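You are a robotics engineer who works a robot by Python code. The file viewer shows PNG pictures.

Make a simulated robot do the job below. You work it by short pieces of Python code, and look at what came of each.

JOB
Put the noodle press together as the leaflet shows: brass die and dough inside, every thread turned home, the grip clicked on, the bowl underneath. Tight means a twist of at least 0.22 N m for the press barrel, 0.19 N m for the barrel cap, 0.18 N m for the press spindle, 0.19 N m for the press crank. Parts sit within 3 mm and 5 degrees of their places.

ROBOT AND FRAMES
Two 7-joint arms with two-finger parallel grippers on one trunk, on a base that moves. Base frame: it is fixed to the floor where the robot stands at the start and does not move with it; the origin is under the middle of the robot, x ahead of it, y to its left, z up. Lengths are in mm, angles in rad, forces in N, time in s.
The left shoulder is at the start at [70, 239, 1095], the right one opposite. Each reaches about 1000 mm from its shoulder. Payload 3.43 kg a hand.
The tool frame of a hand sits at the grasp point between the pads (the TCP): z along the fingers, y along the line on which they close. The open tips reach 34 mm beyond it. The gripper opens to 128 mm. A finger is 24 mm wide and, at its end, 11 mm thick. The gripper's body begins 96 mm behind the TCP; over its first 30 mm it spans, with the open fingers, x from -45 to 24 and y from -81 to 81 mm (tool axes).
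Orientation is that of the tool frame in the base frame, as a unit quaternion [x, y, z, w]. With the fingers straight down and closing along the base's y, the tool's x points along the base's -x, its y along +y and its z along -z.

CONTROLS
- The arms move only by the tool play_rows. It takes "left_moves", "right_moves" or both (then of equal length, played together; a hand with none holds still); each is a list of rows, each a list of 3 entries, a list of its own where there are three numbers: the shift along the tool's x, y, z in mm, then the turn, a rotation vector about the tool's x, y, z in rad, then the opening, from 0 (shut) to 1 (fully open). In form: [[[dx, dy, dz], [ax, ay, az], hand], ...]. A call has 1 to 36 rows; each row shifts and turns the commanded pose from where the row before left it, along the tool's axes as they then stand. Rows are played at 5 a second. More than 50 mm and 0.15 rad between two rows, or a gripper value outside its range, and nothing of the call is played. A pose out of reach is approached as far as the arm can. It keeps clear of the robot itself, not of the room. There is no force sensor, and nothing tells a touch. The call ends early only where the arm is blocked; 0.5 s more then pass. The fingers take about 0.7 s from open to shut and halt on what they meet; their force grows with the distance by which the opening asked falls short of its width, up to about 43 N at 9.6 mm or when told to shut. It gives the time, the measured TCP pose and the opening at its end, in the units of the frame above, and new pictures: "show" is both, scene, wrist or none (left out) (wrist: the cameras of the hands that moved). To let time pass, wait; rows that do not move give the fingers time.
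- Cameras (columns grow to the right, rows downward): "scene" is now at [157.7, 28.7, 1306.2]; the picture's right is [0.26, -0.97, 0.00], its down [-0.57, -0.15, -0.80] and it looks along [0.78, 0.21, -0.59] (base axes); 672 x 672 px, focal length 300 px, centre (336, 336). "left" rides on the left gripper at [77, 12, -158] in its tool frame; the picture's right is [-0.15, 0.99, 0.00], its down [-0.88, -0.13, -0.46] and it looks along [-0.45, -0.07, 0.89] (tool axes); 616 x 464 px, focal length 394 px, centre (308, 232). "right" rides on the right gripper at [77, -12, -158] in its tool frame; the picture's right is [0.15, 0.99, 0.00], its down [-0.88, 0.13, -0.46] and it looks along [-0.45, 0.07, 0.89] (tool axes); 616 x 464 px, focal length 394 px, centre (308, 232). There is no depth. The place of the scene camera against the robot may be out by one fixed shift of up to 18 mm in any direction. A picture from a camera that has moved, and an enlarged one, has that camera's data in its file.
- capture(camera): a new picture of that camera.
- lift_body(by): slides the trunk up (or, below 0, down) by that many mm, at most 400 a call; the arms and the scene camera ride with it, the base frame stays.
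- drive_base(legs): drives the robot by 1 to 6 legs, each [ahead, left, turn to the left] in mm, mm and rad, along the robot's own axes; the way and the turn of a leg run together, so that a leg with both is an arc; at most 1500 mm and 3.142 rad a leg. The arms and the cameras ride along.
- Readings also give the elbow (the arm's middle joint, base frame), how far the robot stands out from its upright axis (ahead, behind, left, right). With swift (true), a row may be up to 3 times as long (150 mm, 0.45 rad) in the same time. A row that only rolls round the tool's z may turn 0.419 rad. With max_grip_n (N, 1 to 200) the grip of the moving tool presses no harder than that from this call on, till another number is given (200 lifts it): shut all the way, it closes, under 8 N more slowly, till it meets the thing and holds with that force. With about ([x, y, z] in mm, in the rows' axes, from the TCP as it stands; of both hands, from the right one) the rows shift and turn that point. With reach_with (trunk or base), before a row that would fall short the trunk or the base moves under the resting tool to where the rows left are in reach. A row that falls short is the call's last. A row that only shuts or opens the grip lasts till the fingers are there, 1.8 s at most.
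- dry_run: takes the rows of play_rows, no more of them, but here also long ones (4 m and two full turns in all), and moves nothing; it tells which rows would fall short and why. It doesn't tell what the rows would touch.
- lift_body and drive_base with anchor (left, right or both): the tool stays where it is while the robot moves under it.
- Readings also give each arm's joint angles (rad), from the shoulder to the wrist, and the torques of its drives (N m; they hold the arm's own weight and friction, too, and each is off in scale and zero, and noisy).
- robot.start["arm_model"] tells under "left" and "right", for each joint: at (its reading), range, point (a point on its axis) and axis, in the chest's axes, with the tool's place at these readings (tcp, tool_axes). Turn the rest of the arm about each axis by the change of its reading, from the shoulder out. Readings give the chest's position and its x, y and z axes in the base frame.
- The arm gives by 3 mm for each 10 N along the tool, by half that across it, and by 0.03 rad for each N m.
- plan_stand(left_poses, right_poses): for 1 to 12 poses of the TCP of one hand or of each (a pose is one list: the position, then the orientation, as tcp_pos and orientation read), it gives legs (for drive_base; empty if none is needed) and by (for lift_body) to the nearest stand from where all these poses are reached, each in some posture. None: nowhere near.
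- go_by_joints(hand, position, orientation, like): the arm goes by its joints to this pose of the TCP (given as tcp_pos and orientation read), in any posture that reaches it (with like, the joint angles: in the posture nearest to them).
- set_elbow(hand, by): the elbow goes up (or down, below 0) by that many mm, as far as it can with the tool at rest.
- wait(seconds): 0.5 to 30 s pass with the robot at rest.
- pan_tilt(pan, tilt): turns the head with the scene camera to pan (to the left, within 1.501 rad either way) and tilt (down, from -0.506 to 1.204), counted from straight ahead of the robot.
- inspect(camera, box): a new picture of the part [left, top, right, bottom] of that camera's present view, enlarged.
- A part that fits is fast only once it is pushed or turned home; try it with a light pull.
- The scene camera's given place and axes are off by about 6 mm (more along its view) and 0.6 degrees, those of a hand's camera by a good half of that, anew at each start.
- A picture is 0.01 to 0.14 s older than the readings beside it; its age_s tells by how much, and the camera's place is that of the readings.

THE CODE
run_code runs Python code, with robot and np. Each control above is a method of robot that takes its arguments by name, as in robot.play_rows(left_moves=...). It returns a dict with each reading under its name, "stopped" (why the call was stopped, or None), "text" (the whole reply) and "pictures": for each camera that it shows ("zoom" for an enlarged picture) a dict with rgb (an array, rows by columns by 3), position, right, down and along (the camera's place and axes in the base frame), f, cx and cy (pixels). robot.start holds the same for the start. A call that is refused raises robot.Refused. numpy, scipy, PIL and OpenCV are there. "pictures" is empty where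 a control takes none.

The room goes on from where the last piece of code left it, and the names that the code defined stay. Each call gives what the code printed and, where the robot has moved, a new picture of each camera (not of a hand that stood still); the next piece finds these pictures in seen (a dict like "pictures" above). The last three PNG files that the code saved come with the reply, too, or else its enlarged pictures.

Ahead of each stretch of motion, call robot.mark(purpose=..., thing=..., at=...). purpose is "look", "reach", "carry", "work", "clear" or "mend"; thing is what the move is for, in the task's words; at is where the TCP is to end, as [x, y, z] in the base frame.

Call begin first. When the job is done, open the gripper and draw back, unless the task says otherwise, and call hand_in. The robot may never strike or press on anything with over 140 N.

Request:
begin()

```text
The code runs in /workdir/runs/start0.
time_s: 0.0
left_tcp_pos: [490.0, 392.9, 1114.6]
left_orientation: [-0.001, 1.0, 0.001, -0.001]
left_width: 128.0
left_joint angles: [-0.311, 2.29, 0.518, 1.869, 2.25, -1.47, 0.567]
left_joint torques: [12.94, 14.27, 8.11, -5.51, -0.06, -0.04, 0.05]
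left_elbow: [189.1, 551.2, 1366.4]
right_tcp_pos: [515.0, -88.3, 1032.1]
right_orientation: [0.001, 1.0, -0.001, 0.0]
right_width: 127.9
right_joint angles: [1.831, 0.496, -1.414, 1.923, -1.257, 1.749, -1.667]
right_joint torques: [22.56, -0.09, 9.6, -2.73, -0.2, 0.13, 0.03]
right_elbow: [449.5, -410.9, 1201.1]
trunk travel left (down, up): [-575.0, 365.0]
robot x, y, heading: [-0.1, -1.1, 0.003]
stands out: [561.0, 299.0, 641.0, 484.0]
chest position: [2.6, 1.0, 1094.9]
chest axes: [[1.0, 0.0, -0.0036], [0.0, 1.0, -0.0009], [0.0036, 0.0009, 1.0]]
head pan, tilt: [0.26, 0.632]
at 0 s; pictures: scene, right, left
```

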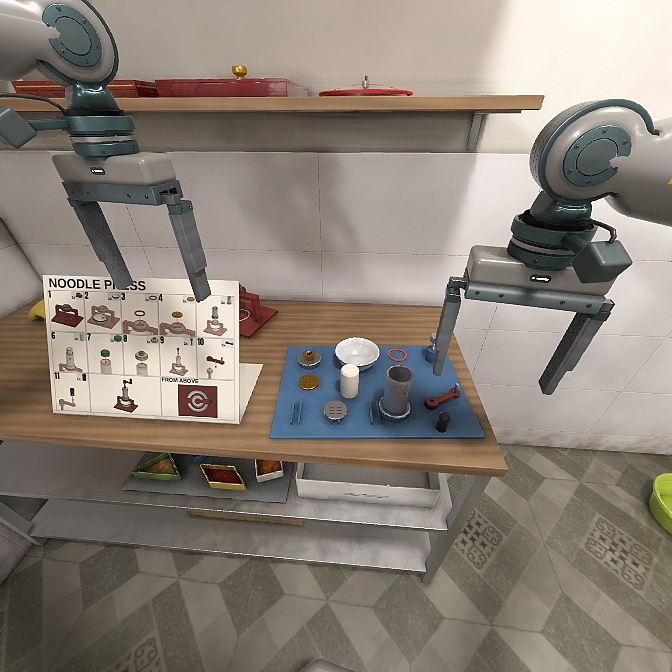

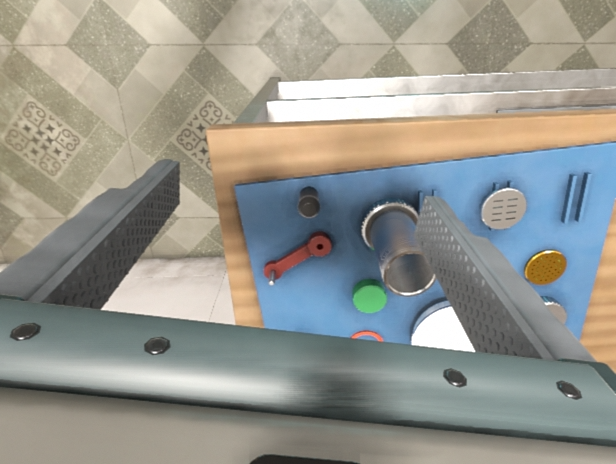

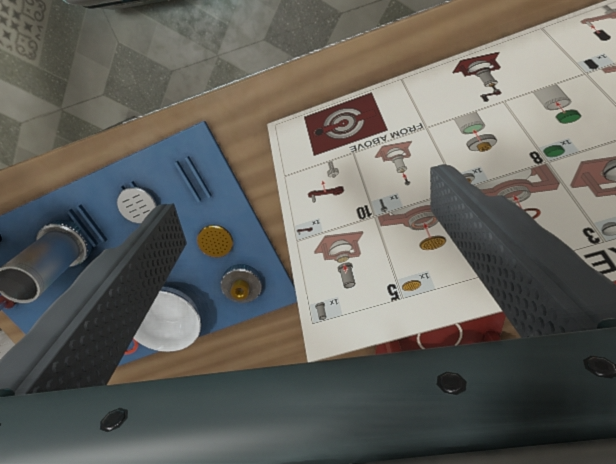

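```python
from PIL import Image
import numpy as np
def save(p,name):
    Image.fromarray(p['rgb']).save(name)
r=robot.inspect(camera='scene',box=[35,265,255,430]); print(r['text']); save(r['pictures']['zoom'],'z1.png')
r=robot.inspect(camera='scene',box=[265,320,495,450]); save(r['pictures']['zoom'],'z2.png')
print({k:v for k,v in r['pictures']['zoom'].items() if k!='rgb'}, r['pictures']['zoom']['rgb'].shape)
print(robot.start['arm_model'])
print(robot.start.keys())
```

```text
3.05 times; it has an f, cx and cy of its own
{'position': array([ 157.7,   28.7, 1306.2]), 'right': array([ 0.2578, -0.9662,  0.    ]), 'down': array([-0.5735, -0.1531, -0.8048]), 'along': array([ 0.7775,  0.2075, -0.5936]), 'f': 877.7, 'cx': 207.4, 'cy': 192.8, 'age_s': 0.046} (672, 672, 3)
{'left': {'at': [-0.31049, 2.2904, 0.51871, 1.87012, 2.24938, -1.46869, 0.56776], 'range': [[-1.15192, 2.96706], [-0.40143, 2.56563], [-2.56563, 2.56563], [0.03491, 2.51327], [-2.86234, 2.86234], [-2.00713, 2.00713], [-3.00197, 3.00197]], 'point': [[66.1, 162.3, 0.7], [66.1, 238.4, 0.8], [91.7, 335.0, 81.7], [182.1, 549.7, 273.3], [287.8, 512.4, 283.4], [480.1, 390.2, 261.2], [480.5, 390.3, 206.2]], 'axis': [[0.0, -1.0, -0.0009], [0.9533, 0.0003, -0.3021], [-0.1991, -0.7514, -0.6291], [0.2753, 0.5732, -0.7718], [-0.84, 0.5339, 0.0968], [-0.5368, -0.8437, -0.0047], [-0.0068, -0.0012, 1.0]], 'slides': [False, False, False, False, False, False, False], 'tcp': [481.7, 390.5, 25.3], 'tool_axes': [[-1.0, -0.0011, -0.0068], [-0.0011, 1.0, 0.0012], [0.0068, 0.0012, -1.0]]}, 'right': {'at': [1.83015, 0.49532, -1.41302, 1.9237, -1.25751, 1.74899, -1.66679], 'range': [[-1.15192, 2.96706], [-0.40143, 2.56563], [-2.56563, 2.56563], [0.03491, 2.51327], [-2.86234, 2.86234], [-2.00713, 2.00713], [-3.00197, 3.00197]], 'point':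 [[66.1, -164.3, 0.4], [66.1, -240.5, 0.4], [175.3, -301.6, 29.7], [443.5, -415.9, 107.1], [484.2, -315.1, 136.5], [505.7, -91.0, 177.4], [506.0, -90.9, 122.4]], 'axis': [[0.0, -1.0, -0.0009], [0.26, 0.0009, -0.9656], [0.8495, -0.4756, 0.2283], [-0.3288, -0.139, 0.9341], [0.0935, 0.9794, 0.1787], [-0.9953, 0.0962, -0.0061], [0.0063, 0.0009, -1.0]], 'slides': [False, False, False, False, False, False, False], 'tcp': [507.1, -90.7, -58.6], 'tool_axes': [[-1.0, 0.0004, -0.0063], [0.0004, 1.0, 0.0009], [0.0063, 0.0009, -1.0]]}}
dict_keys(['stopped', 'text', 'time_s', 'left_tcp_pos', 'left_orientation', 'left_width', 'left_joint angles', 'left_joint torques', 'left_elbow', 'right_tcp_pos', 'right_orientation', 'right_width', 'right_joint angles', 'right_joint torques', 'right_elbow', 'trunk travel left (down, up)', 'robot x, y, heading', 'stands out', 'chest position', 'chest axes', 'head pan, tilt', 'pictures', 'arm_model'])
at 0 s; pictures: z1.png, z2.png
```

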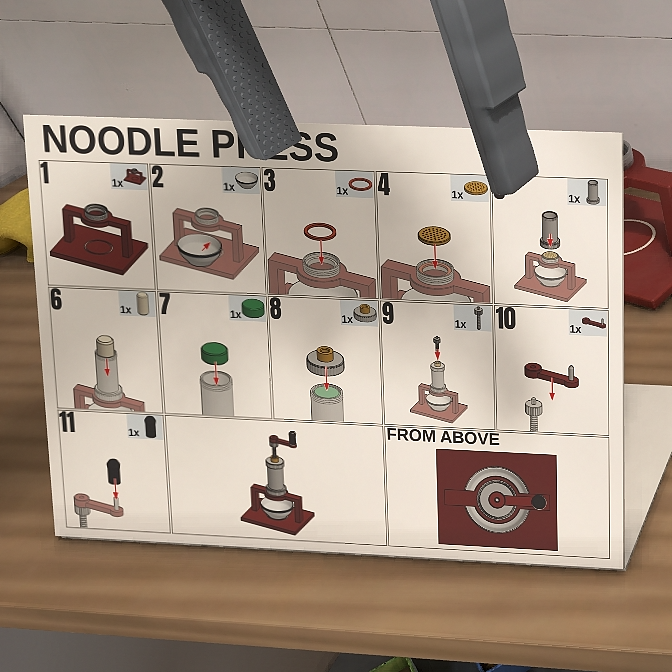

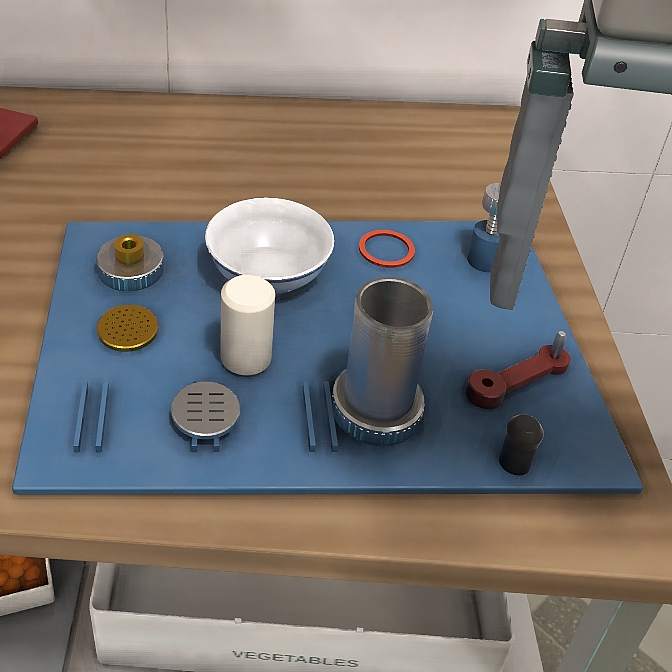

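```python
def zoom(cam,box,name=None):
    r=robot.inspect(camera=cam,box=list(box)); p=r['pictures']['zoom']
    if name: save(p,name)
    return p
zoom('scene',[42,285,132,375],'z1.png')
zoom('scene',[115,285,205,375],'z2.png')
zoom('scene',[170,280,285,395],'z3.png');
```

```text
at 0 s; pictures: z1.png, z2.png, z3.png
```

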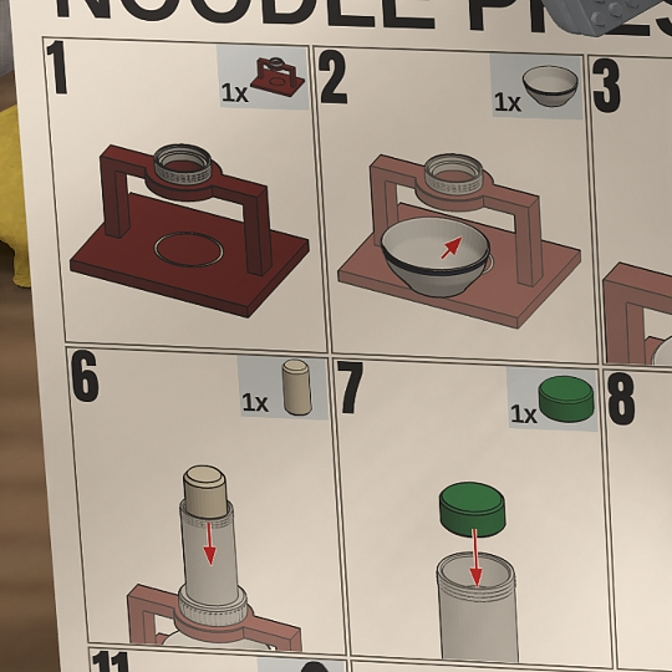

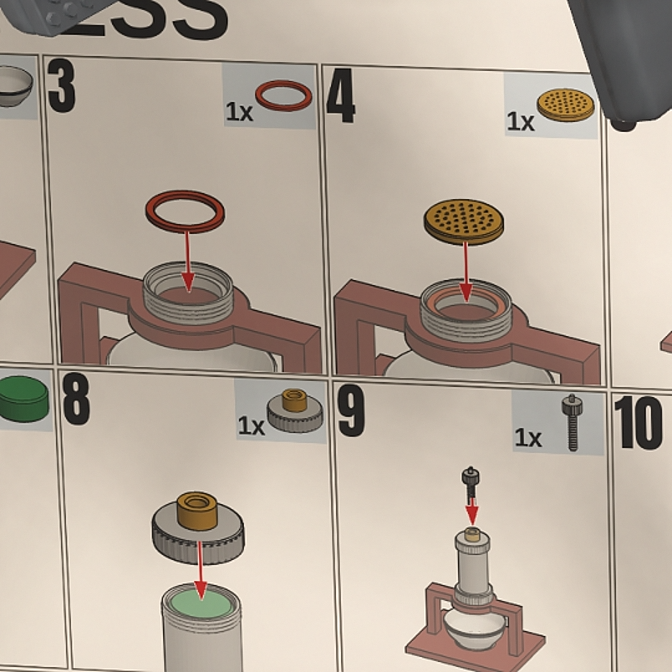

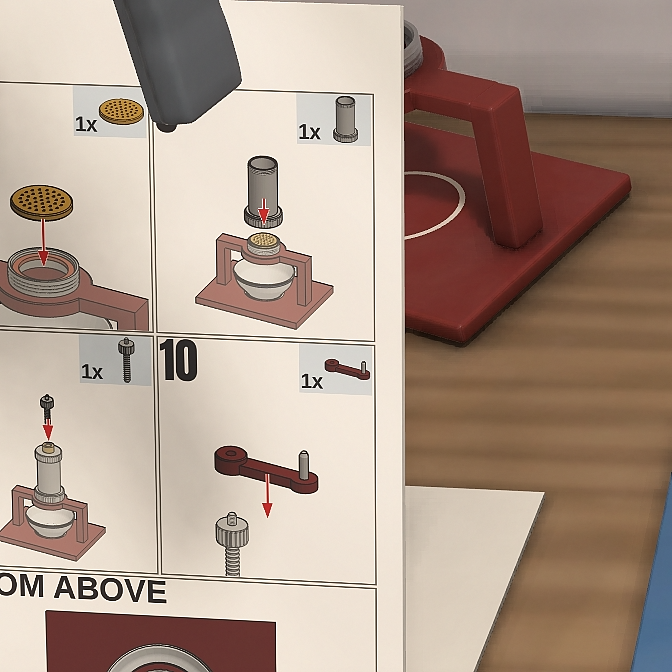

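```python
zoom('scene',[45,350,150,425],'z1.png')
zoom('scene',[150,325,245,425],'z2.png')
zoom('left',[270,40,616,360],'z3.png');
```

```text
at 0 s; pictures: z1.png, z2.png, z3.png
```

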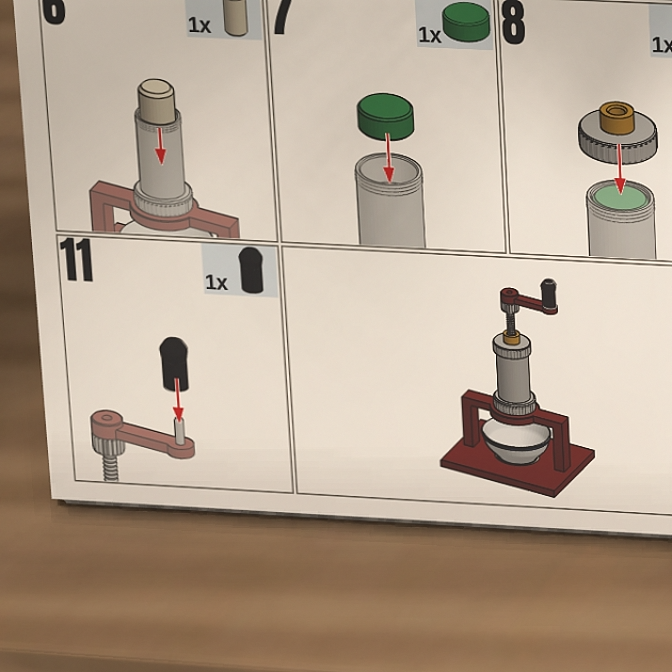

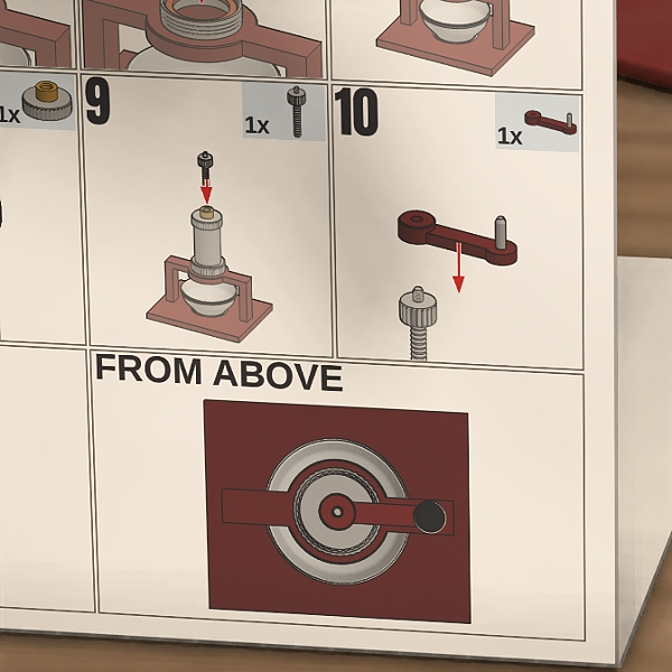

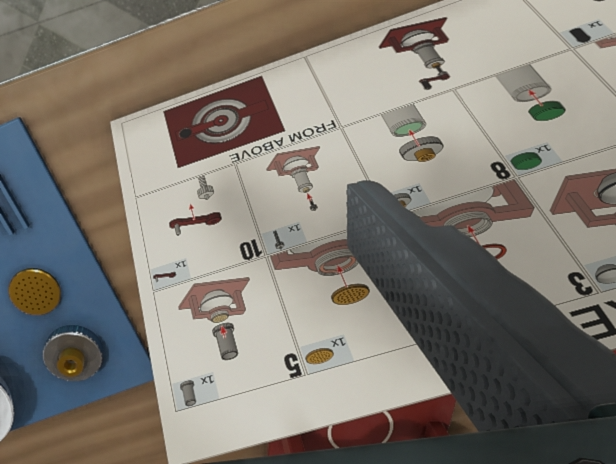

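```python
from scipy.spatial.transform import Rotation as Rot
import cv2
np.set_printoptions(precision=1,suppress=True,linewidth=160)
def ray(p,u,v):
    d=p['along']+p['right']*(u-p['cx'])/p['f']+p['down']*(v-p['cy'])/p['f']
    return np.array(p['position'],float), d/np.linalg.norm(d)
def onz(p,u,v,z):
    o,d=ray(p,u,v); return o+d*(z-o[2])/d[2]
def proj(p,X):
    X=np.asarray(X,float)-p['position']; w=X@p['along']
    return np.stack([p['cx']+p['f']*(X@p['right'])/w, p['cy']+p['f']*(X@p['down'])/w],-1)
def tri(*obs):
    A=np.zeros((3,3));b=np.zeros(3);rs=[]
    for p,u,v in obs:
        o,d=ray(p,u,v);M=np.eye(3)-np.outer(d,d);A+=M;b+=M@o;rs.append((o,M))
    X=np.linalg.solve(A,b)
    return X,np.array([np.linalg.norm(M@(X-o)) for o,M in rs])
S0=robot.start['pictures']['scene'];L0=robot.start['pictures']['left'];R0=robot.start['pictures']['right']
for n,p in [('S',S0),('L',L0),('R',R0)]: print(n,{k:v for k,v in p.items() if k!='rgb'})
print('mat near left',tri((S0,270,437),(L0,204,122)))
print('mat near right',tri((S0,484,436),(R0,236,184)))
print('mat far left',tri((S0,287,346),(L0,296,302)))
print('brass',tri((S0,309,382),(L0,215,240),(R0,546,267)))
print('steel',tri((S0,335,410),(L0,135,204),(R0,504,208)))
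print('barrel top',tri((S0,399,373),(L0,18,284),(R0,409,272)))
print('table corner',tri((S0,508,470),(R0,207,128)))
print('leaflet top right',tri((S0,238,281),(L0,307,362)))
print('leaflet bottom right',tri((S0,240,422),(L0,267,123)))
zoom('right',[220,150,460,390],'z1.png');zoom('right',[420,140,616,340],'z2.png');zoom('left',[90,130,310,360],'z3.png');
```

```text
S {'position': array([ 157.7,   28.7, 1306.2]), 'right': array([ 0.3, -1. ,  0. ]), 'down': array([-0.6, -0.2, -0.8]), 'along': array([ 0.8,  0.2, -0.6]), 'f': 300.4, 'cx': 336.0, 'cy': 336.0, 'age_s': 0.046}
L {'position': array([ 412. ,  405.7, 1275.1]), 'right': array([ 0.1,  1. , -0. ]), 'down': array([ 0.9, -0.1,  0.5]), 'along': array([ 0.5, -0.1, -0.9]), 'f': 393.6, 'cx': 308.0, 'cy': 232.0, 'age_s': 0.028}
R {'position': array([ 438.1, -100.8, 1191.7]), 'right': array([-0.1,  1. ,  0. ]), 'down': array([0.9, 0.1, 0.5]), 'along': array([ 0.4,  0.1, -0.9]), 'f': 393.6, 'cx': 308.0, 'cy': 232.0, 'age_s': 0.052}
mat near left (array([493.2, 259.8, 761.4]), array([2.7, 2.7]))
mat near right (array([ 595.6, -161.7,  780.8]), array([5.2, 5.2]))
mat far left (array([775.1, 334.6, 778.5]), array([5.8, 5.8]))
brass (array([656.6, 232.5, 771.5]), array([1.9, 2.9, 2.2]))
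steel (array([581.8, 143.9, 782. ]), array([2.8, 2.9, 1.2]))
barrel top (array([625.5,  21.3, 881.2]), array([1.4, 3.6, 3.2]))
table corner (array([ 543.5, -201.7,  760.7]), array([7.1, 7.1]))
leaflet top right (array([ 653.9,  369.4, 1030.9]), array([2., 2.]))
leaflet bottom right (array([507.3, 338.8, 764.8]), array([0.8, 0.8]))
at 0 s; pictures: z1.png, z2.png, z3.png
```

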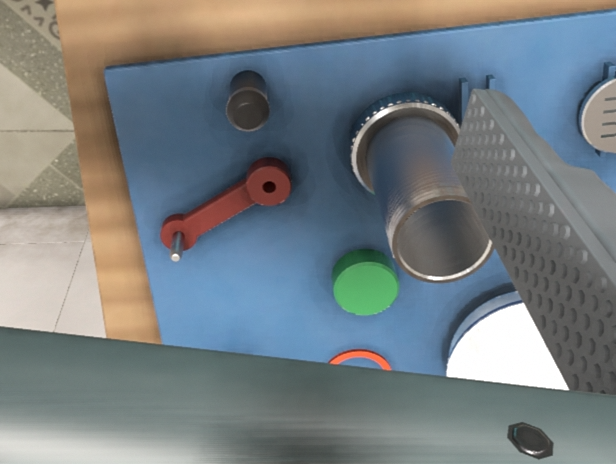

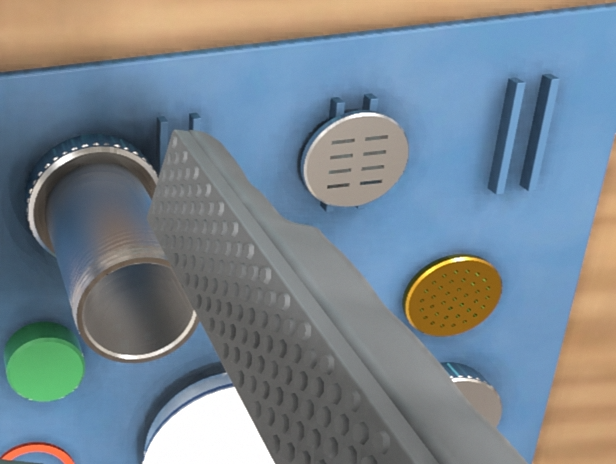

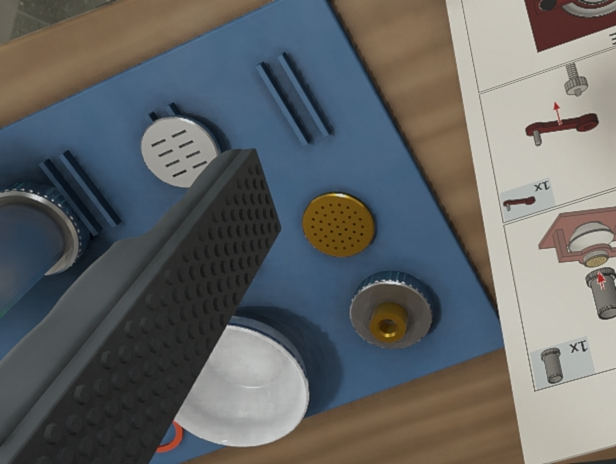

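```python
zt=766
for n,(u,v) in dict(front_l=(0,436),front_r=(508,470),back_r=(447,307),back_m=(270,300),back_l=(20,300),mat_nl=(270,437),mat_nr=(484,436),mat_fl=(287,346),mat_fr=(448,346),
   leaf_bl=(53,413),leaf_br=(240,422),leaf_base_r=(263,364),stand_near=(250,338),stand_right=(278,310)).items():
    print(n,onz(S0,u,v,zt))
zoom('scene',[0,40,336,200],'z1.png');zoom('scene',[300,40,600,200],'z2.png');zoom('scene',[220,270,300,350],'z3.png');
```

```text
front_l [344.7 804.5 766. ]
front_r [ 537.2 -206.1  766. ]
back_r [1129.5 -112.4  766. ]
back_m [1015.7  504.8  766. ]
back_l [ 782.5 1378.5  766. ]
mat_nl [487.8 258.9 766. ]
mat_nr [ 605.2 -171.6  766. ]
mat_fl [781.5 342.2 766. ]
mat_fr [ 901.8 -108.7  766. ]
leaf_bl [419.5 757.1 766. ]
leaf_br [505.8 338.4 766. ]
leaf_base_r [692.1 374.5 766. ]
stand_near [788.9 464.4 766. ]
stand_right [959.2 448.6 766. ]
at 0 s; pictures: z1.png, z2.png, z3.png
```

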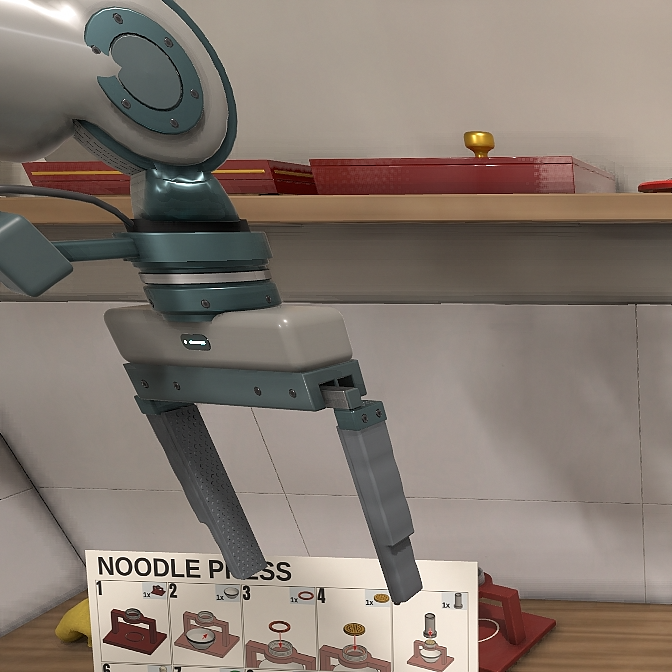

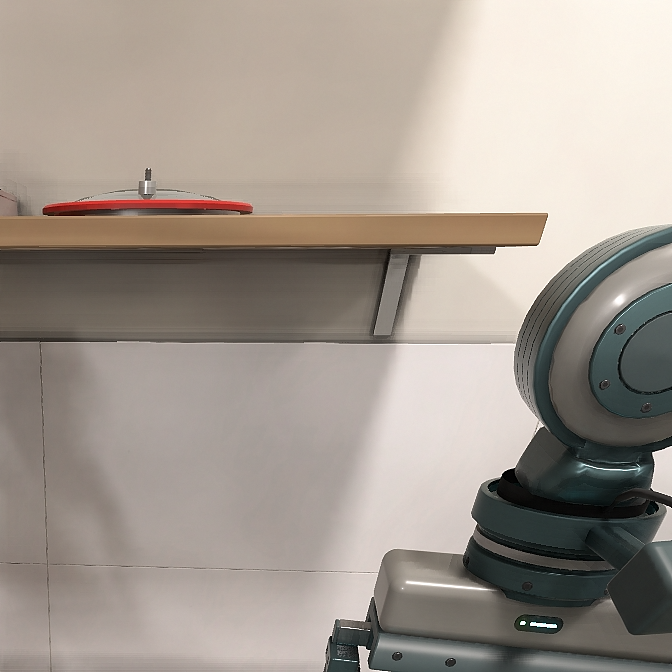

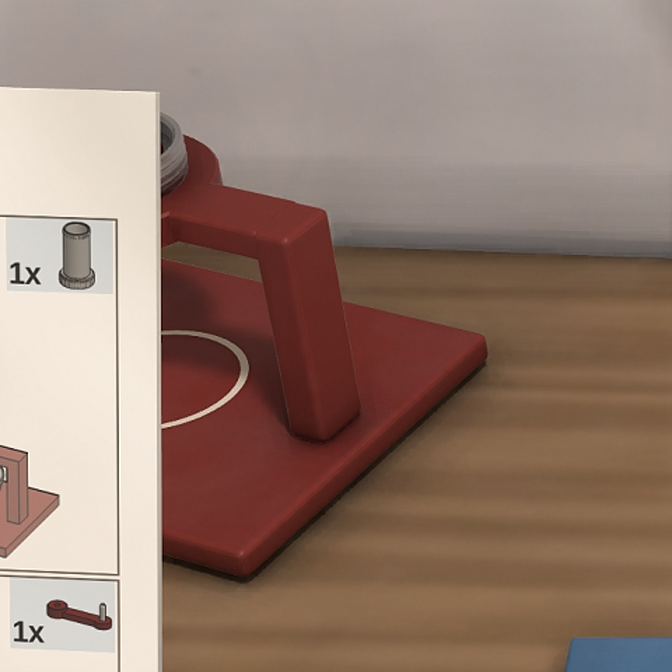

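```python
pz=zoom('scene',[450,70,560,180],'z1.png')
pf=zoom('scene',[440,380,672,612],'z2.png')
pt=zoom('scene',[0,380,300,680-8],'z3.png')
```

```text
at 0 s; pictures: z1.png, z2.png, z3.png
```

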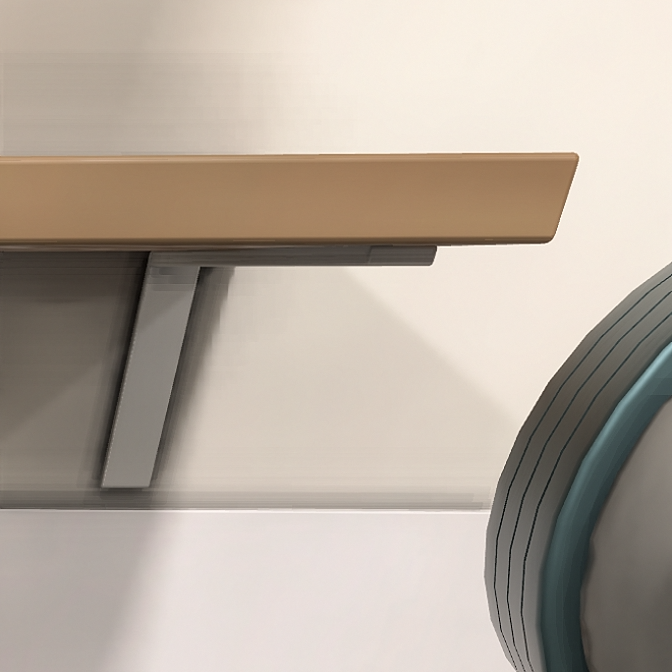

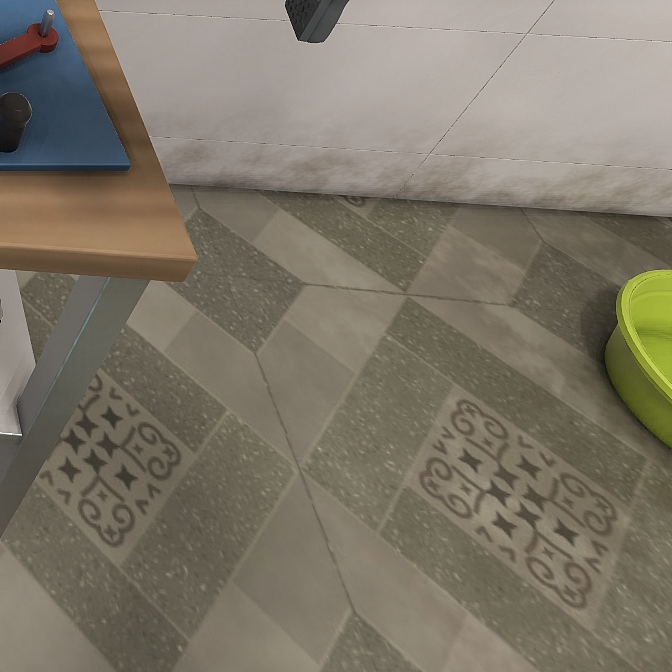

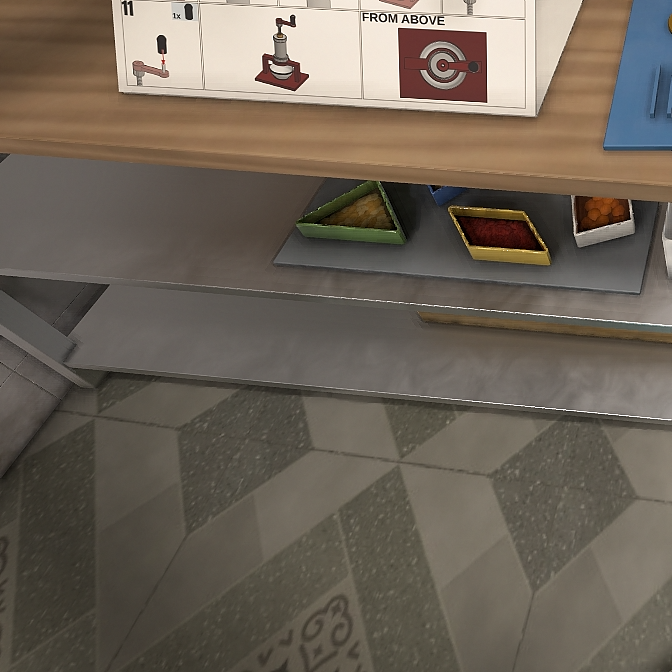

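```python
a=onz(pf,175,185,0);b=onz(pf,670,216,0);print(a,b,np.degrees(np.arctan2(b[0]-a[0],a[1]-b[1])))
a1=onz(pt,0,138,zt);b1=onz(pt,670,182,zt);c1=onz(pf,196,259,zt);print(a1,b1,c1,np.degrees(np.arctan2(c1[0]-a1[0],a1[1]-c1[1])))
th=np.arctan2(c1[0]-a1[0],a1[1]-c1[1])
U=np.array([np.cos(th),np.sin(th),0]);V=np.array([-np.sin(th),np.cos(th),0])
def uv(X): return np.array([X@U,X@V,X[2]])
print(uv(a),uv(b),uv(a1),uv(b1),uv(c1))
def onplane(p,u,v,n,c):
    o,d=ray(p,u,v); return o+d*(c-o@n)/(d@n)
uw=(a@U+b@U)/2
B=onplane(pz,175,268,U,uw-5);print('bracket at wall',uv(B))
F=onplane(pz,402,265,V,B@V);print('bracket front',uv(F))
for uu in (F@U-20,F@U-40):
    print(uv(onplane(pz,553,242,U,uu)),uv(onplane(pz,578,153,U,uu)))
for n,(u,v) in dict(back_r=(447,307),back_m=(270,300),mat_nl=(270,437),mat_nr=(484,436),mat_fl=(287,346),mat_fr=(448,346),
   leaf_bl=(53,413),leaf_br=(240,422),leaf_base_r=(263,364),stand_near=(250,338),stand_right=(278,310)).items():
    print(n,uv(onz(S0,u,v,zt)))
print(uv(np.array([653.9,369.4,1030.9])))
```

```text
[1212.5 -528.2    0. ] [ 1360.2 -1306.4     0. ] 10.7502222336374
[349.  811.1 766. ] [468.4 187.2 766. ] [ 538.4 -205.7  766. ] 10.547493606382538
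[1095.3 -741.2    0. ] [ 1098.1 -1533.3     0. ] [491.6 733.5 766. ] [494.8  98.3 766. ] [ 491.6 -300.7  766. ]
bracket at wall [1091.7 -276.6 1307.3]
bracket front [ 868.5 -276.6 1307.8]
[ 848.5 -309.1 1313. ] [ 848.5 -308.1 1333.1]
[ 828.5 -300.1 1312.8] [ 828.5 -299.1 1332.3]
back_r [1089.9 -317.2  766. ]
back_m [1090.9  310.3  766. ]
mat_nl [526.9 165.3 766. ]
mat_nr [ 563.5 -279.5  766. ]
mat_fl [830.9 193.3 766. ]
mat_fr [ 866.6 -272.   766. ]
leaf_bl [551.  667.5 766. ]
leaf_br [559.2 240.1 766. ]
leaf_base_r [748.9 241.5 766. ]
stand_near [860.6 312.1 766. ]
stand_right [1025.1  265.5  766. ]
[ 710.5  243.5 1030.9]
at 0 s; pictures: none, as the robot has not moved
```

```python
robot.mark(purpose='look',thing='free room on the table for the press stand',at=[490,393,1115])
r=robot.pan_tilt(pan=0.95,tilt=0.6);S1=r['pictures']['scene'];print(r['text'])
```

```text
time_s: 1.5
left_tcp_pos: [490.5, 392.7, 1114.4]
left_orientation: [-0.001, 1.0, 0.0, -0.002]
left_width: 128.0
left_joint angles: [-0.312, 2.292, 0.52, 1.868, 2.25, -1.468, 0.567]
left_joint torques: [13.24, 14.01, 8.05, -5.59, -0.06, -0.04, 0.06]
left_elbow: [187.5, 549.9, 1367.8]
right_tcp_pos: [515.4, -88.5, 1032.3]
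right_orientation: [0.001, 1.0, -0.001, 0.0]
right_width: 127.9
right_joint angles: [1.831, 0.496, -1.414, 1.922, -1.257, 1.751, -1.669]
right_joint torques: [23.17, -0.53, 9.15, -3.04, -0.07, 0.16, 0.01]
right_elbow: [449.0, -414.4, 1200.9]
trunk travel left (down, up): [-575.0, 365.0]
robot x, y, heading: [-0.1, -1.1, 0.003]
stands out: [561.0, 299.0, 640.0, 484.0]
chest position: [2.6, 1.0, 1094.9]
chest axes: [[1.0, 0.0, -0.0036], [0.0, 1.0, -0.001], [0.0036, 0.001, 1.0]]
head pan, tilt: [0.948, 0.6]
at 1 s; pictures: scene
```

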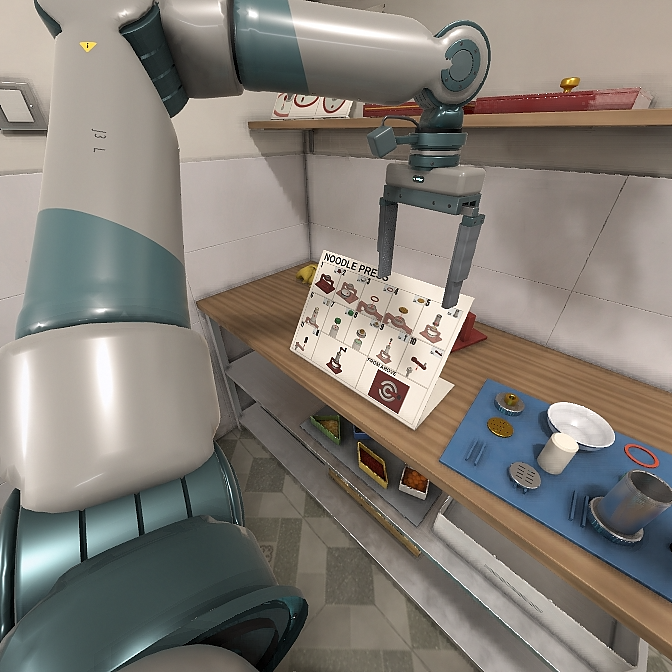

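```python
print({k:v for k,v in S1.items() if k!='rgb'})
for n,(u,v) in dict(front_left=(196,301),back_left=(312,262),banana=(303,280),leaf_bl=(291,350),leaf_br=(415,429),leaf_base=(454,384),stand_r=(487,338),mat_nl=(440,462),mat_fl=(487,380),floor_wall=(238,430)).items():
    print(n,uv(onz(S1,u,v,zt if n!='floor_wall' else 0)))
print(uv(onplane(S1,250,128,U,848)), uv(onplane(S1,672,124,U,848)))
p1=zoom('scene',[430,280,510,360],'z1.png')
p2=zoom('scene',[185,230,345,390],'z2.png')
p3=zoom('scene',[460,370,672,582],'z3.png')
```

```text
{'position': array([ 117.7,   89.1, 1309.7]), 'right': array([ 0.8, -0.6, -0. ]), 'down': array([-0.3, -0.5, -0.8]), 'along': array([ 0.5,  0.7, -0.6]), 'f': 300.4, 'cx': 336.0, 'cy': 336.0, 'age_s': 0.032}
front_left [ 500.6 1167.4  766. ]
back_left [1086.2 1147.7  766. ]
banana [ 912.9 1016.4  766. ]
leaf_bl [554.7 659.4 766. ]
leaf_br [560.3 237.7 766. ]
leaf_base [753.3 240.6 766. ]
stand_r [1021.1  260.5  766. ]
mat_nl [525.3 159.4 766. ]
mat_fl [827.2 184.9 766. ]
floor_wall [ 512.  1152.6    0. ]
[ 848.  1170.1 1313.3] [ 848.    83.1 1314.5]
at 1 s; pictures: z1.png, z2.png, z3.png
```

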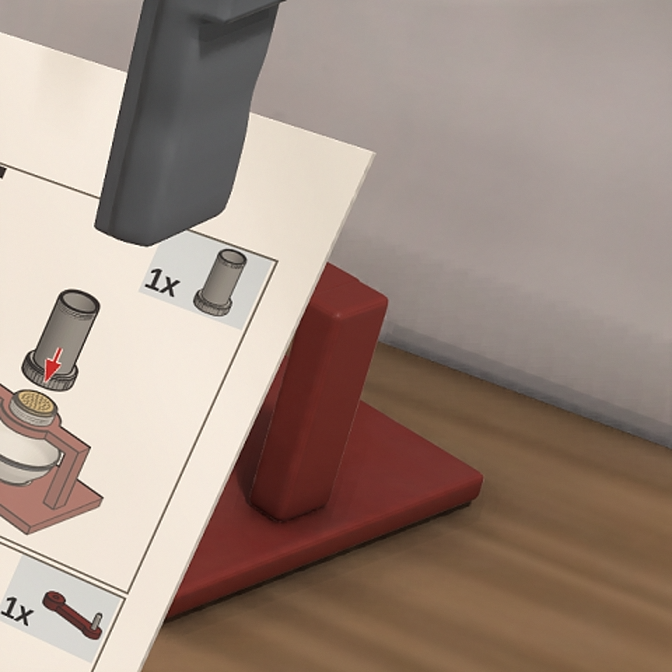

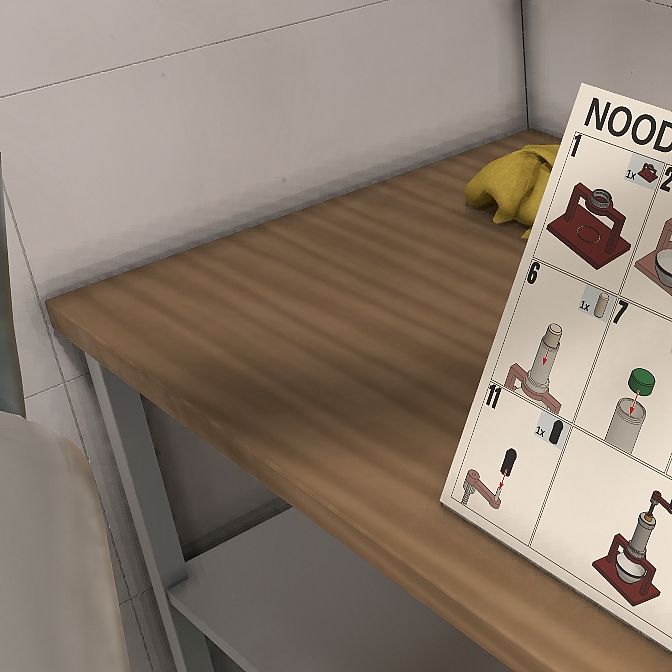

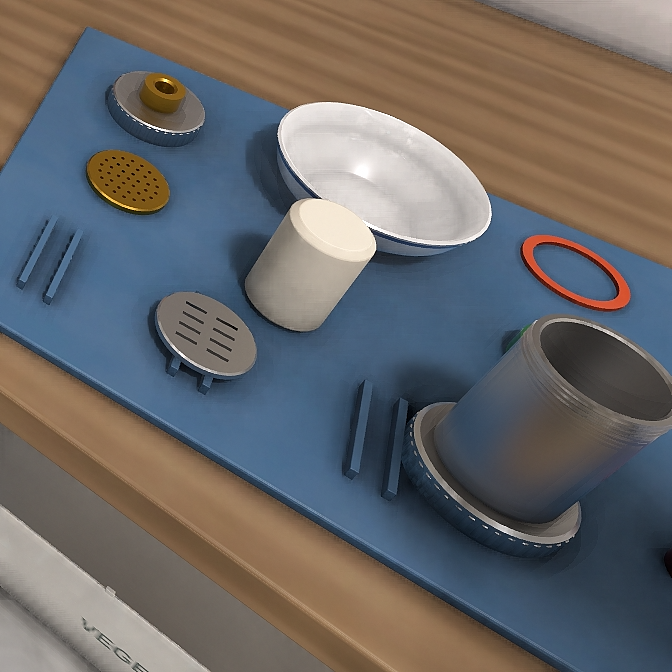

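```python
robot.mark(purpose='look',thing='floor and base clearance to the table',at=[490,393,1115])
r=robot.pan_tilt(pan=0.3,tilt=1.2);S2=r['pictures']['scene']
print({k:v for k,v in S2.items() if k!='rgb'})
```

```text
{'position': array([ 116. ,   20.2, 1256.3]), 'right': array([ 0.3, -1. , -0. ]), 'down': array([-0.9, -0.3, -0.4]), 'along': array([ 0.3,  0.1, -0.9]), 'f': 300.4, 'cx': 336.0, 'cy': 336.0, 'age_s': 0.055}
at 3 s; pictures: scene
```

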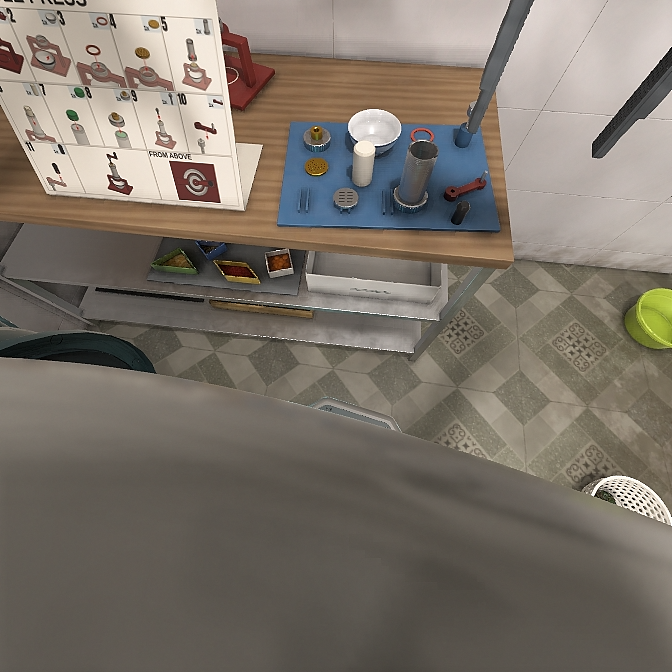

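```python
for z in (200,300,400):
    print(z,[onz(S2,u,v,z) for u,v in [(312,405),(326,398),(392,417),(401,431)]])
print('leg',uv(onz(S2,414,360,0)),'lower shelf front',[uv(onz(S2,410,352,z)) for z in (100,150,200)])
AM=robot.start['arm_model']
def fk(side,q,allpts=False):
    m=AM[side];R=np.eye(3);t=np.zeros(3);pts=[];axs=[]
    for i in range(7):
        p=np.array(m['point'][i]);a=np.array(m['axis'][i]);a=a/np.linalg.norm(a)
        pts.append(R@p+t);axs.append(R@a)
        Ri=Rot.from_rotvec(a*(q[i]-m['at'][i])).as_matrix()
        t=t+R@(p-Ri@p);R=R@Ri
    P=R@np.array(m['tcp'])+t;Rt=R@np.array(m['tool_axes']).T
    return (P,Rt,np.array(pts),np.array(axs)) if allpts else (P,Rt)
for s in ('left','right'):
    P,Rt=fk(s,r[s+'_joint angles']);C=np.array(r['chest axes']).T
    print(C@P+r['chest position'],r[s+'_tcp_pos'])
def ik(side,P,Rt,q0,it=200,w0=0.0,qref=None):
    q=np.array(q0,float);rg=np.array(AM[side]['range'])
    for k in range(it):
        p,R,pts,axs=fk(side,q,True)
        e=np.r_[(P-p)/300,Rot.from_matrix(Rt@R.T).as_rotvec()]
        if np.linalg.norm(e)<1e-4:break
        J=np.vstack([np.cross(axs,p-pts).T/300,axs.T])
        free=np.ones(7)
        for _ in range(2):
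            Jf=J*free
            dq=Jf.T@np.linalg.solve(Jf@Jf.T+1e-3*np.eye(6),e)
            hit=((q+dq<rg[:,0]+.03)|(q+dq>rg[:,1]-.03))
            if not hit.any():break
            free[hit]=0
        dq*=min(1,0.3/np.abs(dq).max()) if np.abs(dq).max()>0 else 0
        q=np.clip(q+dq,rg[:,0]+.03,rg[:,1]-.03)
    return q,np.linalg.norm(e),pts
def W(u,v,z): return U*u+V*v+np.array([0,0,z])
def Rz(a): return Rot.from_rotvec([0,0,a]).as_matrix()
RD=np.diag([-1.,1,-1])
print(np.degrees(th))
zp=zoom('scene',[270,90,510,250],'z1.png')
```

```text
200 [array([233.3, 143.6, 200. ]), array([270.5, 104.7, 200. ]), array([ 275.9, -130.2,  200. ]), array([ 240.3, -169.7,  200. ])]
300 [array([222.2, 132. , 300. ]), array([255.9,  96.7, 300. ]), array([ 260.7, -116. ,  300. ]), array([ 228.5, -151.7,  300. ])]
400 [array([211.1, 120.3, 400. ]), array([241.3,  88.7, 400. ]), array([ 245.6, -101.7,  400. ]), array([ 216.8, -133.7,  400. ])]
leg [ 523.6 -295.1    0. ] lower shelf front [array([ 523.1, -254.9,  100. ]), array([ 505.6, -243.9,  150. ]), array([ 488.1, -232.9,  200. ])]
[ 485.2  391.1 1118.5] [490.5, 392.7, 1114.4]
[ 510.   -90.6 1034.8] [515.5, -88.6, 1032.3]
10.547493606382538
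at 3 s; pictures: z1.png
```

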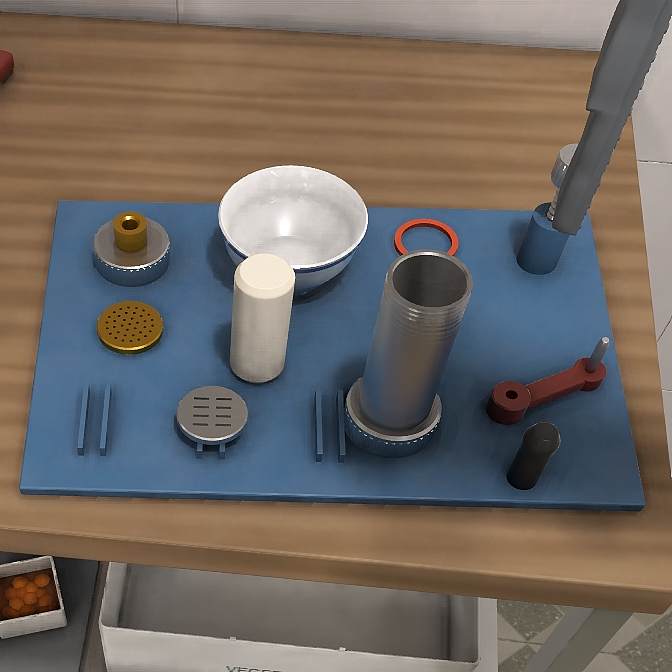

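```python
print('switch',[uv(onplane(S1,u,v,V,1160)) for u,v in [(0,80),(35,88),(46,128),(0,130)]])
def reach_test(bu,bv,hd,lift,side,targets):
    B=W(bu,bv,1095+lift);Rb=Rz(th+np.radians(hd));q0=np.array(AM[side]['at'])
    for n,(u,v,z) in targets.items():
        P=Rb.T@(W(u,v,z)-B);best=None
        for q00 in ([1.83,.5,-1.41,1.9,-1.26,1.75,0],[1.5,.1,-1.5,.8,-1.5,1.5,0],[1.3,.3,-1.0,1.2,-1.5,1.2,0]):
            q,e,pts=ik(side,P,Rz(1.57)@RD,q00)
            if best is None or e<best[1]-1e-3:best=(q,e,pts)
        q,e,pts=best
        print('  %-10s e=%.3f'%(n,e),np.round(q,2).tolist(),'elbow',uv(Rb@pts[3]+B),'d=%.0f'%np.linalg.norm(pts[5]-pts[1]))
T=dict(spindle=(800,-240,860),gasket=(786,-147,805),grip=(590,-200,820),pick=(975,395,915),via=(860,790,940),low=(630,810,920),high=(630,810,1180))
for c in [(165,440,25,50),(165,400,25,50),(165,400,30,100)]:
    print(c);reach_test(*c,'right',T)
```

```text
switch [array([ 240.4, 1160. , 1397.2]), array([ 293.9, 1160. , 1387.3]), array([ 281.3, 1160. , 1313.3]), array([ 199.3, 1160. , 1309.6])]
(165, 440, 25, 50)
  spindle    e=0.000 [0.65, 1.75, -1.1, 1.13, -1.24, 1.25, 0.93] elbow [ 490.4 -144.3 1193. ] d=683
  gasket     e=0.000 [1.65, 1.77, -1.92, 1.46, -1.56, 1.3, 1.27] elbow [ 459.8 -158.2 1129.6] d=616
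  grip       e=0.678 [0.17, 1.47, -0.59, 0.8, -1.39, 1.62, 0.81] elbow [ 539.7 -118.8 1088.8] d=731
  pick       e=0.000 [1.65, 0.75, -1.71, 1.23, -1.49, 1.51, 2.05] elbow [ 743.5  149.  1167.9] d=664
  via        e=0.000 [1.65, -0.15, -1.74, 0.47, -1.37, 1.56, 2.18] elbow [ 664.   514.4 1173.1] d=760
  low        e=0.000 [2.17, -0.34, -2.49, 1.37, -0.47, 0.87, 2.53] elbow [ 568.3  540.1 1350.2] d=637
  high       e=0.000 [2.33, -0.19, -2.11, 1.08, -0.59, 1.47, 2.56] elbow [ 562.7  478.6 1422. ] d=692
(165, 400, 25, 50)
  spindle    e=0.000 [1.75, 1.75, -1.84, 1.28, -1.58, 1.48, 1.1] elbow [ 466.1 -196.  1127.5] d=655
  gasket     e=0.000 [1.62, 1.75, -1.89, 1.57, -1.58, 1.3, 1.39] elbow [ 464.1 -196.8 1132.1] d=591
  grip       e=0.000 [2.08, 2.33, -1.88, 1.93, -1.87, 1.76, 1.2] elbow [ 256.  -189.4 1003.6] d=495
  pick       e=0.000 [1.65, 0.67, -1.71, 1.18, -1.48, 1.51, 2.07] elbow [ 750.3  142.9 1168.4] d=674
  via        e=0.063 [1.63, -0.23, -1.68, 0.36, -1.44, 1.55, 2.16] elbow [ 641.4  501.5 1166.6] d=765
  low        e=0.000 [2.03, -0.32, -2.32, 1.19, -0.71, 1.05, 2.65] elbow [ 593.2  507.7 1303. ] d=673
  high       e=0.000 [2.27, -0.3, -2.11, 0.85, -0.59, 1.56, 2.52] elbow [ 549.   482.5 1391.9] d=725
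(165, 400, 30, 100)
  spindle    e=0.000 [-0.43, 1.07, 0.98, 1.26, -2.18, 1.85, 0.83] elbow [ 485.3 -141.2 1021.4] d=660
  gasket     e=0.000 [1.59, 1.84, -2.01, 1.54, -1.56, 1.15, 1.27] elbow [ 479.4 -182.1 1179.4] d=599
  grip       e=0.667 [-0.26, 1.51, -0.9, 0.83, -0.64, 1.15, 0.44] elbow [ 560.6 -140.9 1138.2] d=727
  pick       e=0.000 [1.57, 0.81, -1.7, 1.27, -1.53, 1.45, 2.03] elbow [ 762.6  134.9 1191.5] d=656
  via        e=0.000 [1.56, -0.18, -1.72, 0.29, -1.43, 1.52, 2.04] elbow [ 648.   526.7 1187.7] d=767
  low        e=0.000 [2.01, -0.28, -2.46, 1.29, -0.66, 0.89, 2.59] elbow [ 600.6  532.7 1347.4] d=653
  high       e=0.000 [2.06, -0.09, -1.77, 1.1, -1.02, 1.59, 2.71] elbow [ 633.6  472.7 1391.2] d=688
at 3 s; pictures: none, as the robot has not moved
```

```python
from scipy.spatial.transform import Slerp
ST=dict(r); PICS=[]
def upd(r):
    global ST
    for k,v in r.items():
        if k not in('pictures','text'): ST[k]=v
    for n,p in r.get('pictures',{}).items():
        p['cam']=n; p['st']={k:v for k,v in ST.items() if k not in('pictures','arm_model')}; PICS.append(p)
    if r.get('stopped'): print('STOPPED:',r['stopped'])
    return r
def pose(side): return np.array(ST[side+'_tcp_pos'],float),Rot.from_quat(ST[side+'_orientation']).as_matrix()
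def tool(head,pitch=90,flip=False):
    """head: deg from table U of the way the fingers lean; pitch: deg below level; camera is on the near/lower side (far/upper with flip)"""
    R=Rz(th+np.radians(head))@Rot.from_rotvec([0,-np.radians(90-pitch),0]).as_matrix()@RD
    return R@Rz(np.pi) if flip else R
def rep(side):
    P,R=pose(side);z=R[:,2];x=R[:,0]
    print(side,'uvz',uv(P),'tool z',np.round(uv(z),4).tolist(),'xhead %.1f'%np.degrees(np.arctan2(-x@V,-x@U)),'w',ST[side+'_width'],'elbow',uv(np.array(ST[side+'_elbow'])),'\n   q',ST[side+'_joint angles'],'tq',ST[side+'_joint torques'],'t',ST['time_s'])
OP={'left':1.0,'right':1.0}
def path(side,wps,v=45,w=0.135,blend=60,ease=True,start=None,n=None):
    """wps: (P,R,open[,speed factor]) ; gives poses for rows on a rounded path"""
    P0,R0=start if start else pose(side)
    K=[(P0,R0,OP[side],1)]
    for a in wps:
        K.append((np.array(a[0],float) if a[0] is not None else K[-1][0],a[1] if a[1] is not None else K[-1][1],a[2] if len(a)>2 and a[2] is not None else K[-1][2],a[3] if len(a)>3 else 1))
    Ps=np.array([k[0] for k in K]);L=np.linalg.norm(np.diff(Ps,axis=0),axis=1)
    sl=Slerp(np.arange(len(K)),Rot.from_matrix([k[1] for k in K]))
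    s=np.linspace(0,len(K)-1,300*(len(K)-1)+1)
    X=np.stack([np.interp(s,np.arange(len(K)),Ps[:,i]) for i in range(3)],1)
    for i in range(1,len(K)-1):
        b=blend[i-1] if hasattr(blend,'__len__') else blend
        if b<=0 or L[i-1]<1e-6 or L[i]<1e-6: continue
        b=min(b,.5*L[i-1] if i>1 else .7*L[i-1],.5*L[i] if i<len(K)-2 else .7*L[i]);a0=b/L[i-1];a1=b/L[i]
        A=Ps[i]+(Ps[i-1]-Ps[i])*a0;B=Ps[i]+(Ps[i+1]-Ps[i])*a1
        m=(s>=i-a0)&(s<=i+a1);t=np.where(s[m]<i,.5*(s[m]-(i-a0))/a0,.5+.5*(s[m]-i)/a1)[:,None]
        X[m]=(1-t)**2*A+2*t*(1-t)*Ps[i]+t**2*B
    Rs=sl(s);O=np.interp(s,np.arange(len(K)),[k[2] for k in K])
    fac=np.array([k[3] for k in K])[np.minimum(np.floor(s[:-1]).astype(int)+1,len(K)-1)]
    dt=np.maximum(np.linalg.norm(np.diff(X,axis=0),axis=1)/v,(Rs[:-1].inv()*Rs[1:]).magnitude()/w)/fac+1e-9
    T=np.r_[0,np.cumsum(dt)];tot=T[-1]
    N=n or int(np.ceil(tot+(1.5 if ease and tot>1.5 else 0)-1e-6));N=max(N,1)
    wt=np.ones(N)
    if ease and N>=4: wt[0]=wt[-1]=.45;wt[1]=wt[-2]=.85
    tt=np.cumsum(wt)/wt.sum()*tot;si=np.interp(tt,T,s)
    si[-1]=s[-1]
    Pn=np.stack([np.interp(si,s,X[:,i]) for i in range(3)],1)
    return (P0,R0),list(zip(Pn,sl(np.clip(si,0,s[-1])).as_matrix(),np.interp(si,s,O)))
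def torows(st,ps):
    P,R=st;rows=[]
    for Pn,Rn,o in ps:
        rows.append([(R.T@(Pn-P)).tolist(),Rot.from_matrix(R.T@Rn).as_rotvec().tolist(),float(np.clip(o,0,1))]);P,R=Pn,Rn
    return rows
def play(side,rows,show='none',**kw):
    for i in range(0,len(rows),36):
        r=upd(robot.play_rows(**{side+'_moves':rows[i:i+36]},show=show if i+36>=len(rows) else 'none',**kw))
        OP[side]=rows[i:i+36][-1][2]
        if r['stopped']: break
    return r
def move(side,wps,show='none',dry=False,kw={},**k):
    rows=torows(*path(side,wps,**k))
    if dry:
        print(len(rows),'rows:',robot.dry_run(**{side+'_moves':rows[:36]})['text']);return rows
    r=play(side,rows,show,**kw);rep(side);return r
def chest(): return np.array(ST['chest position']),np.array(ST['chest axes']).T
# planned base stand
BU,BV,BH=125,420,38
Rb=Rz(th+np.radians(BH));Bp=W(BU,BV,0)
Pl=Rb.T@(W(440,915,950)-Bp);Rl=Rb.T@tool(-10,30)
print(Pl)
C,CR=chest();Pc=Pl-C-[0,0,80]
qn=np.array(ST['left_joint angles'])
for q0 in ([.4,.7,-.5,2.0,1.0,-1.2,0],[.4,.7,.5,2.0,1.0,-1.2,0],[.4,.7,.5,2.0,-1.0,1.2,0],[.4,.7,.5,2.0,2.0,-1.2,.5],[.4,.7,1,2.0,2.0,-1.2,.5]):
    q,e,pts=ik('left',Pc,Rl,q0);print(np.round(q,2).tolist(),round(e,4),'elbow',pts[3]+C+[0,0,80],uv(Rb@(pts[3]+C+[0,0,80])+Bp))
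for n_,(u,v,z) in dict(spindle=(538,262,771),gasket=(427,240,773),bowl=(293,215,810),cap=(131,245,788),die=(130,323,775),dough=(257,365,771),barrel=(393,420,780),crank=(510,397,786),pin=(590,372,780),grip=(522,478,771)).items(): print(n_,uv(onz(zp,u,v,z)))
```

```text
[553.  196.1 950. ]
[0.34, 0.84, -0.3, 2.31, 1.09, -1.06, 0.01] 0.0 elbow [197.3 551.3 909.6] [-59.  975.9 909.6]
[0.28, 0.56, -0.05, 2.31, 1.09, -1.36, -0.16] 0.0 elbow [200.9 466.5 835.7] [ -3.9 911.3 835.7]
[0.77, 1.3, -1.2, 2.13, -0.8, 0.13, 1.98] 0.3116 elbow [ 177.8  644.1 1081.3] [-131.5 1037.  1081.3]
[0.28, 0.57, -0.05, 2.31, 1.09, -1.36, -0.16] 0.0 elbow [200.7 467.7 836.5] [ -4.8 912.2 836.5]
[0.28, 0.36, 0.1, 2.31, 1.05, -1.58, -0.28] 0.0001 elbow [212.9 394.2 801.7] [ 50.1 861.7 801.7]
spindle [ 804.6 -212.3  771. ]
gasket [ 817.2 -121.2  773. ]
bowl [779.7  -8.6 810. ]
cap [762.5 117.  788. ]
die [693.6 109.  775. ]
dough [665.8   6.5 771. ]
barrel [613.5 -97.3 780. ]
crank [ 639.1 -180.7  786. ]
pin [ 677.6 -243.3  780. ]
grip [ 579.  -193.4  771. ]
at 3 s; pictures: none, as the robot has not moved
```

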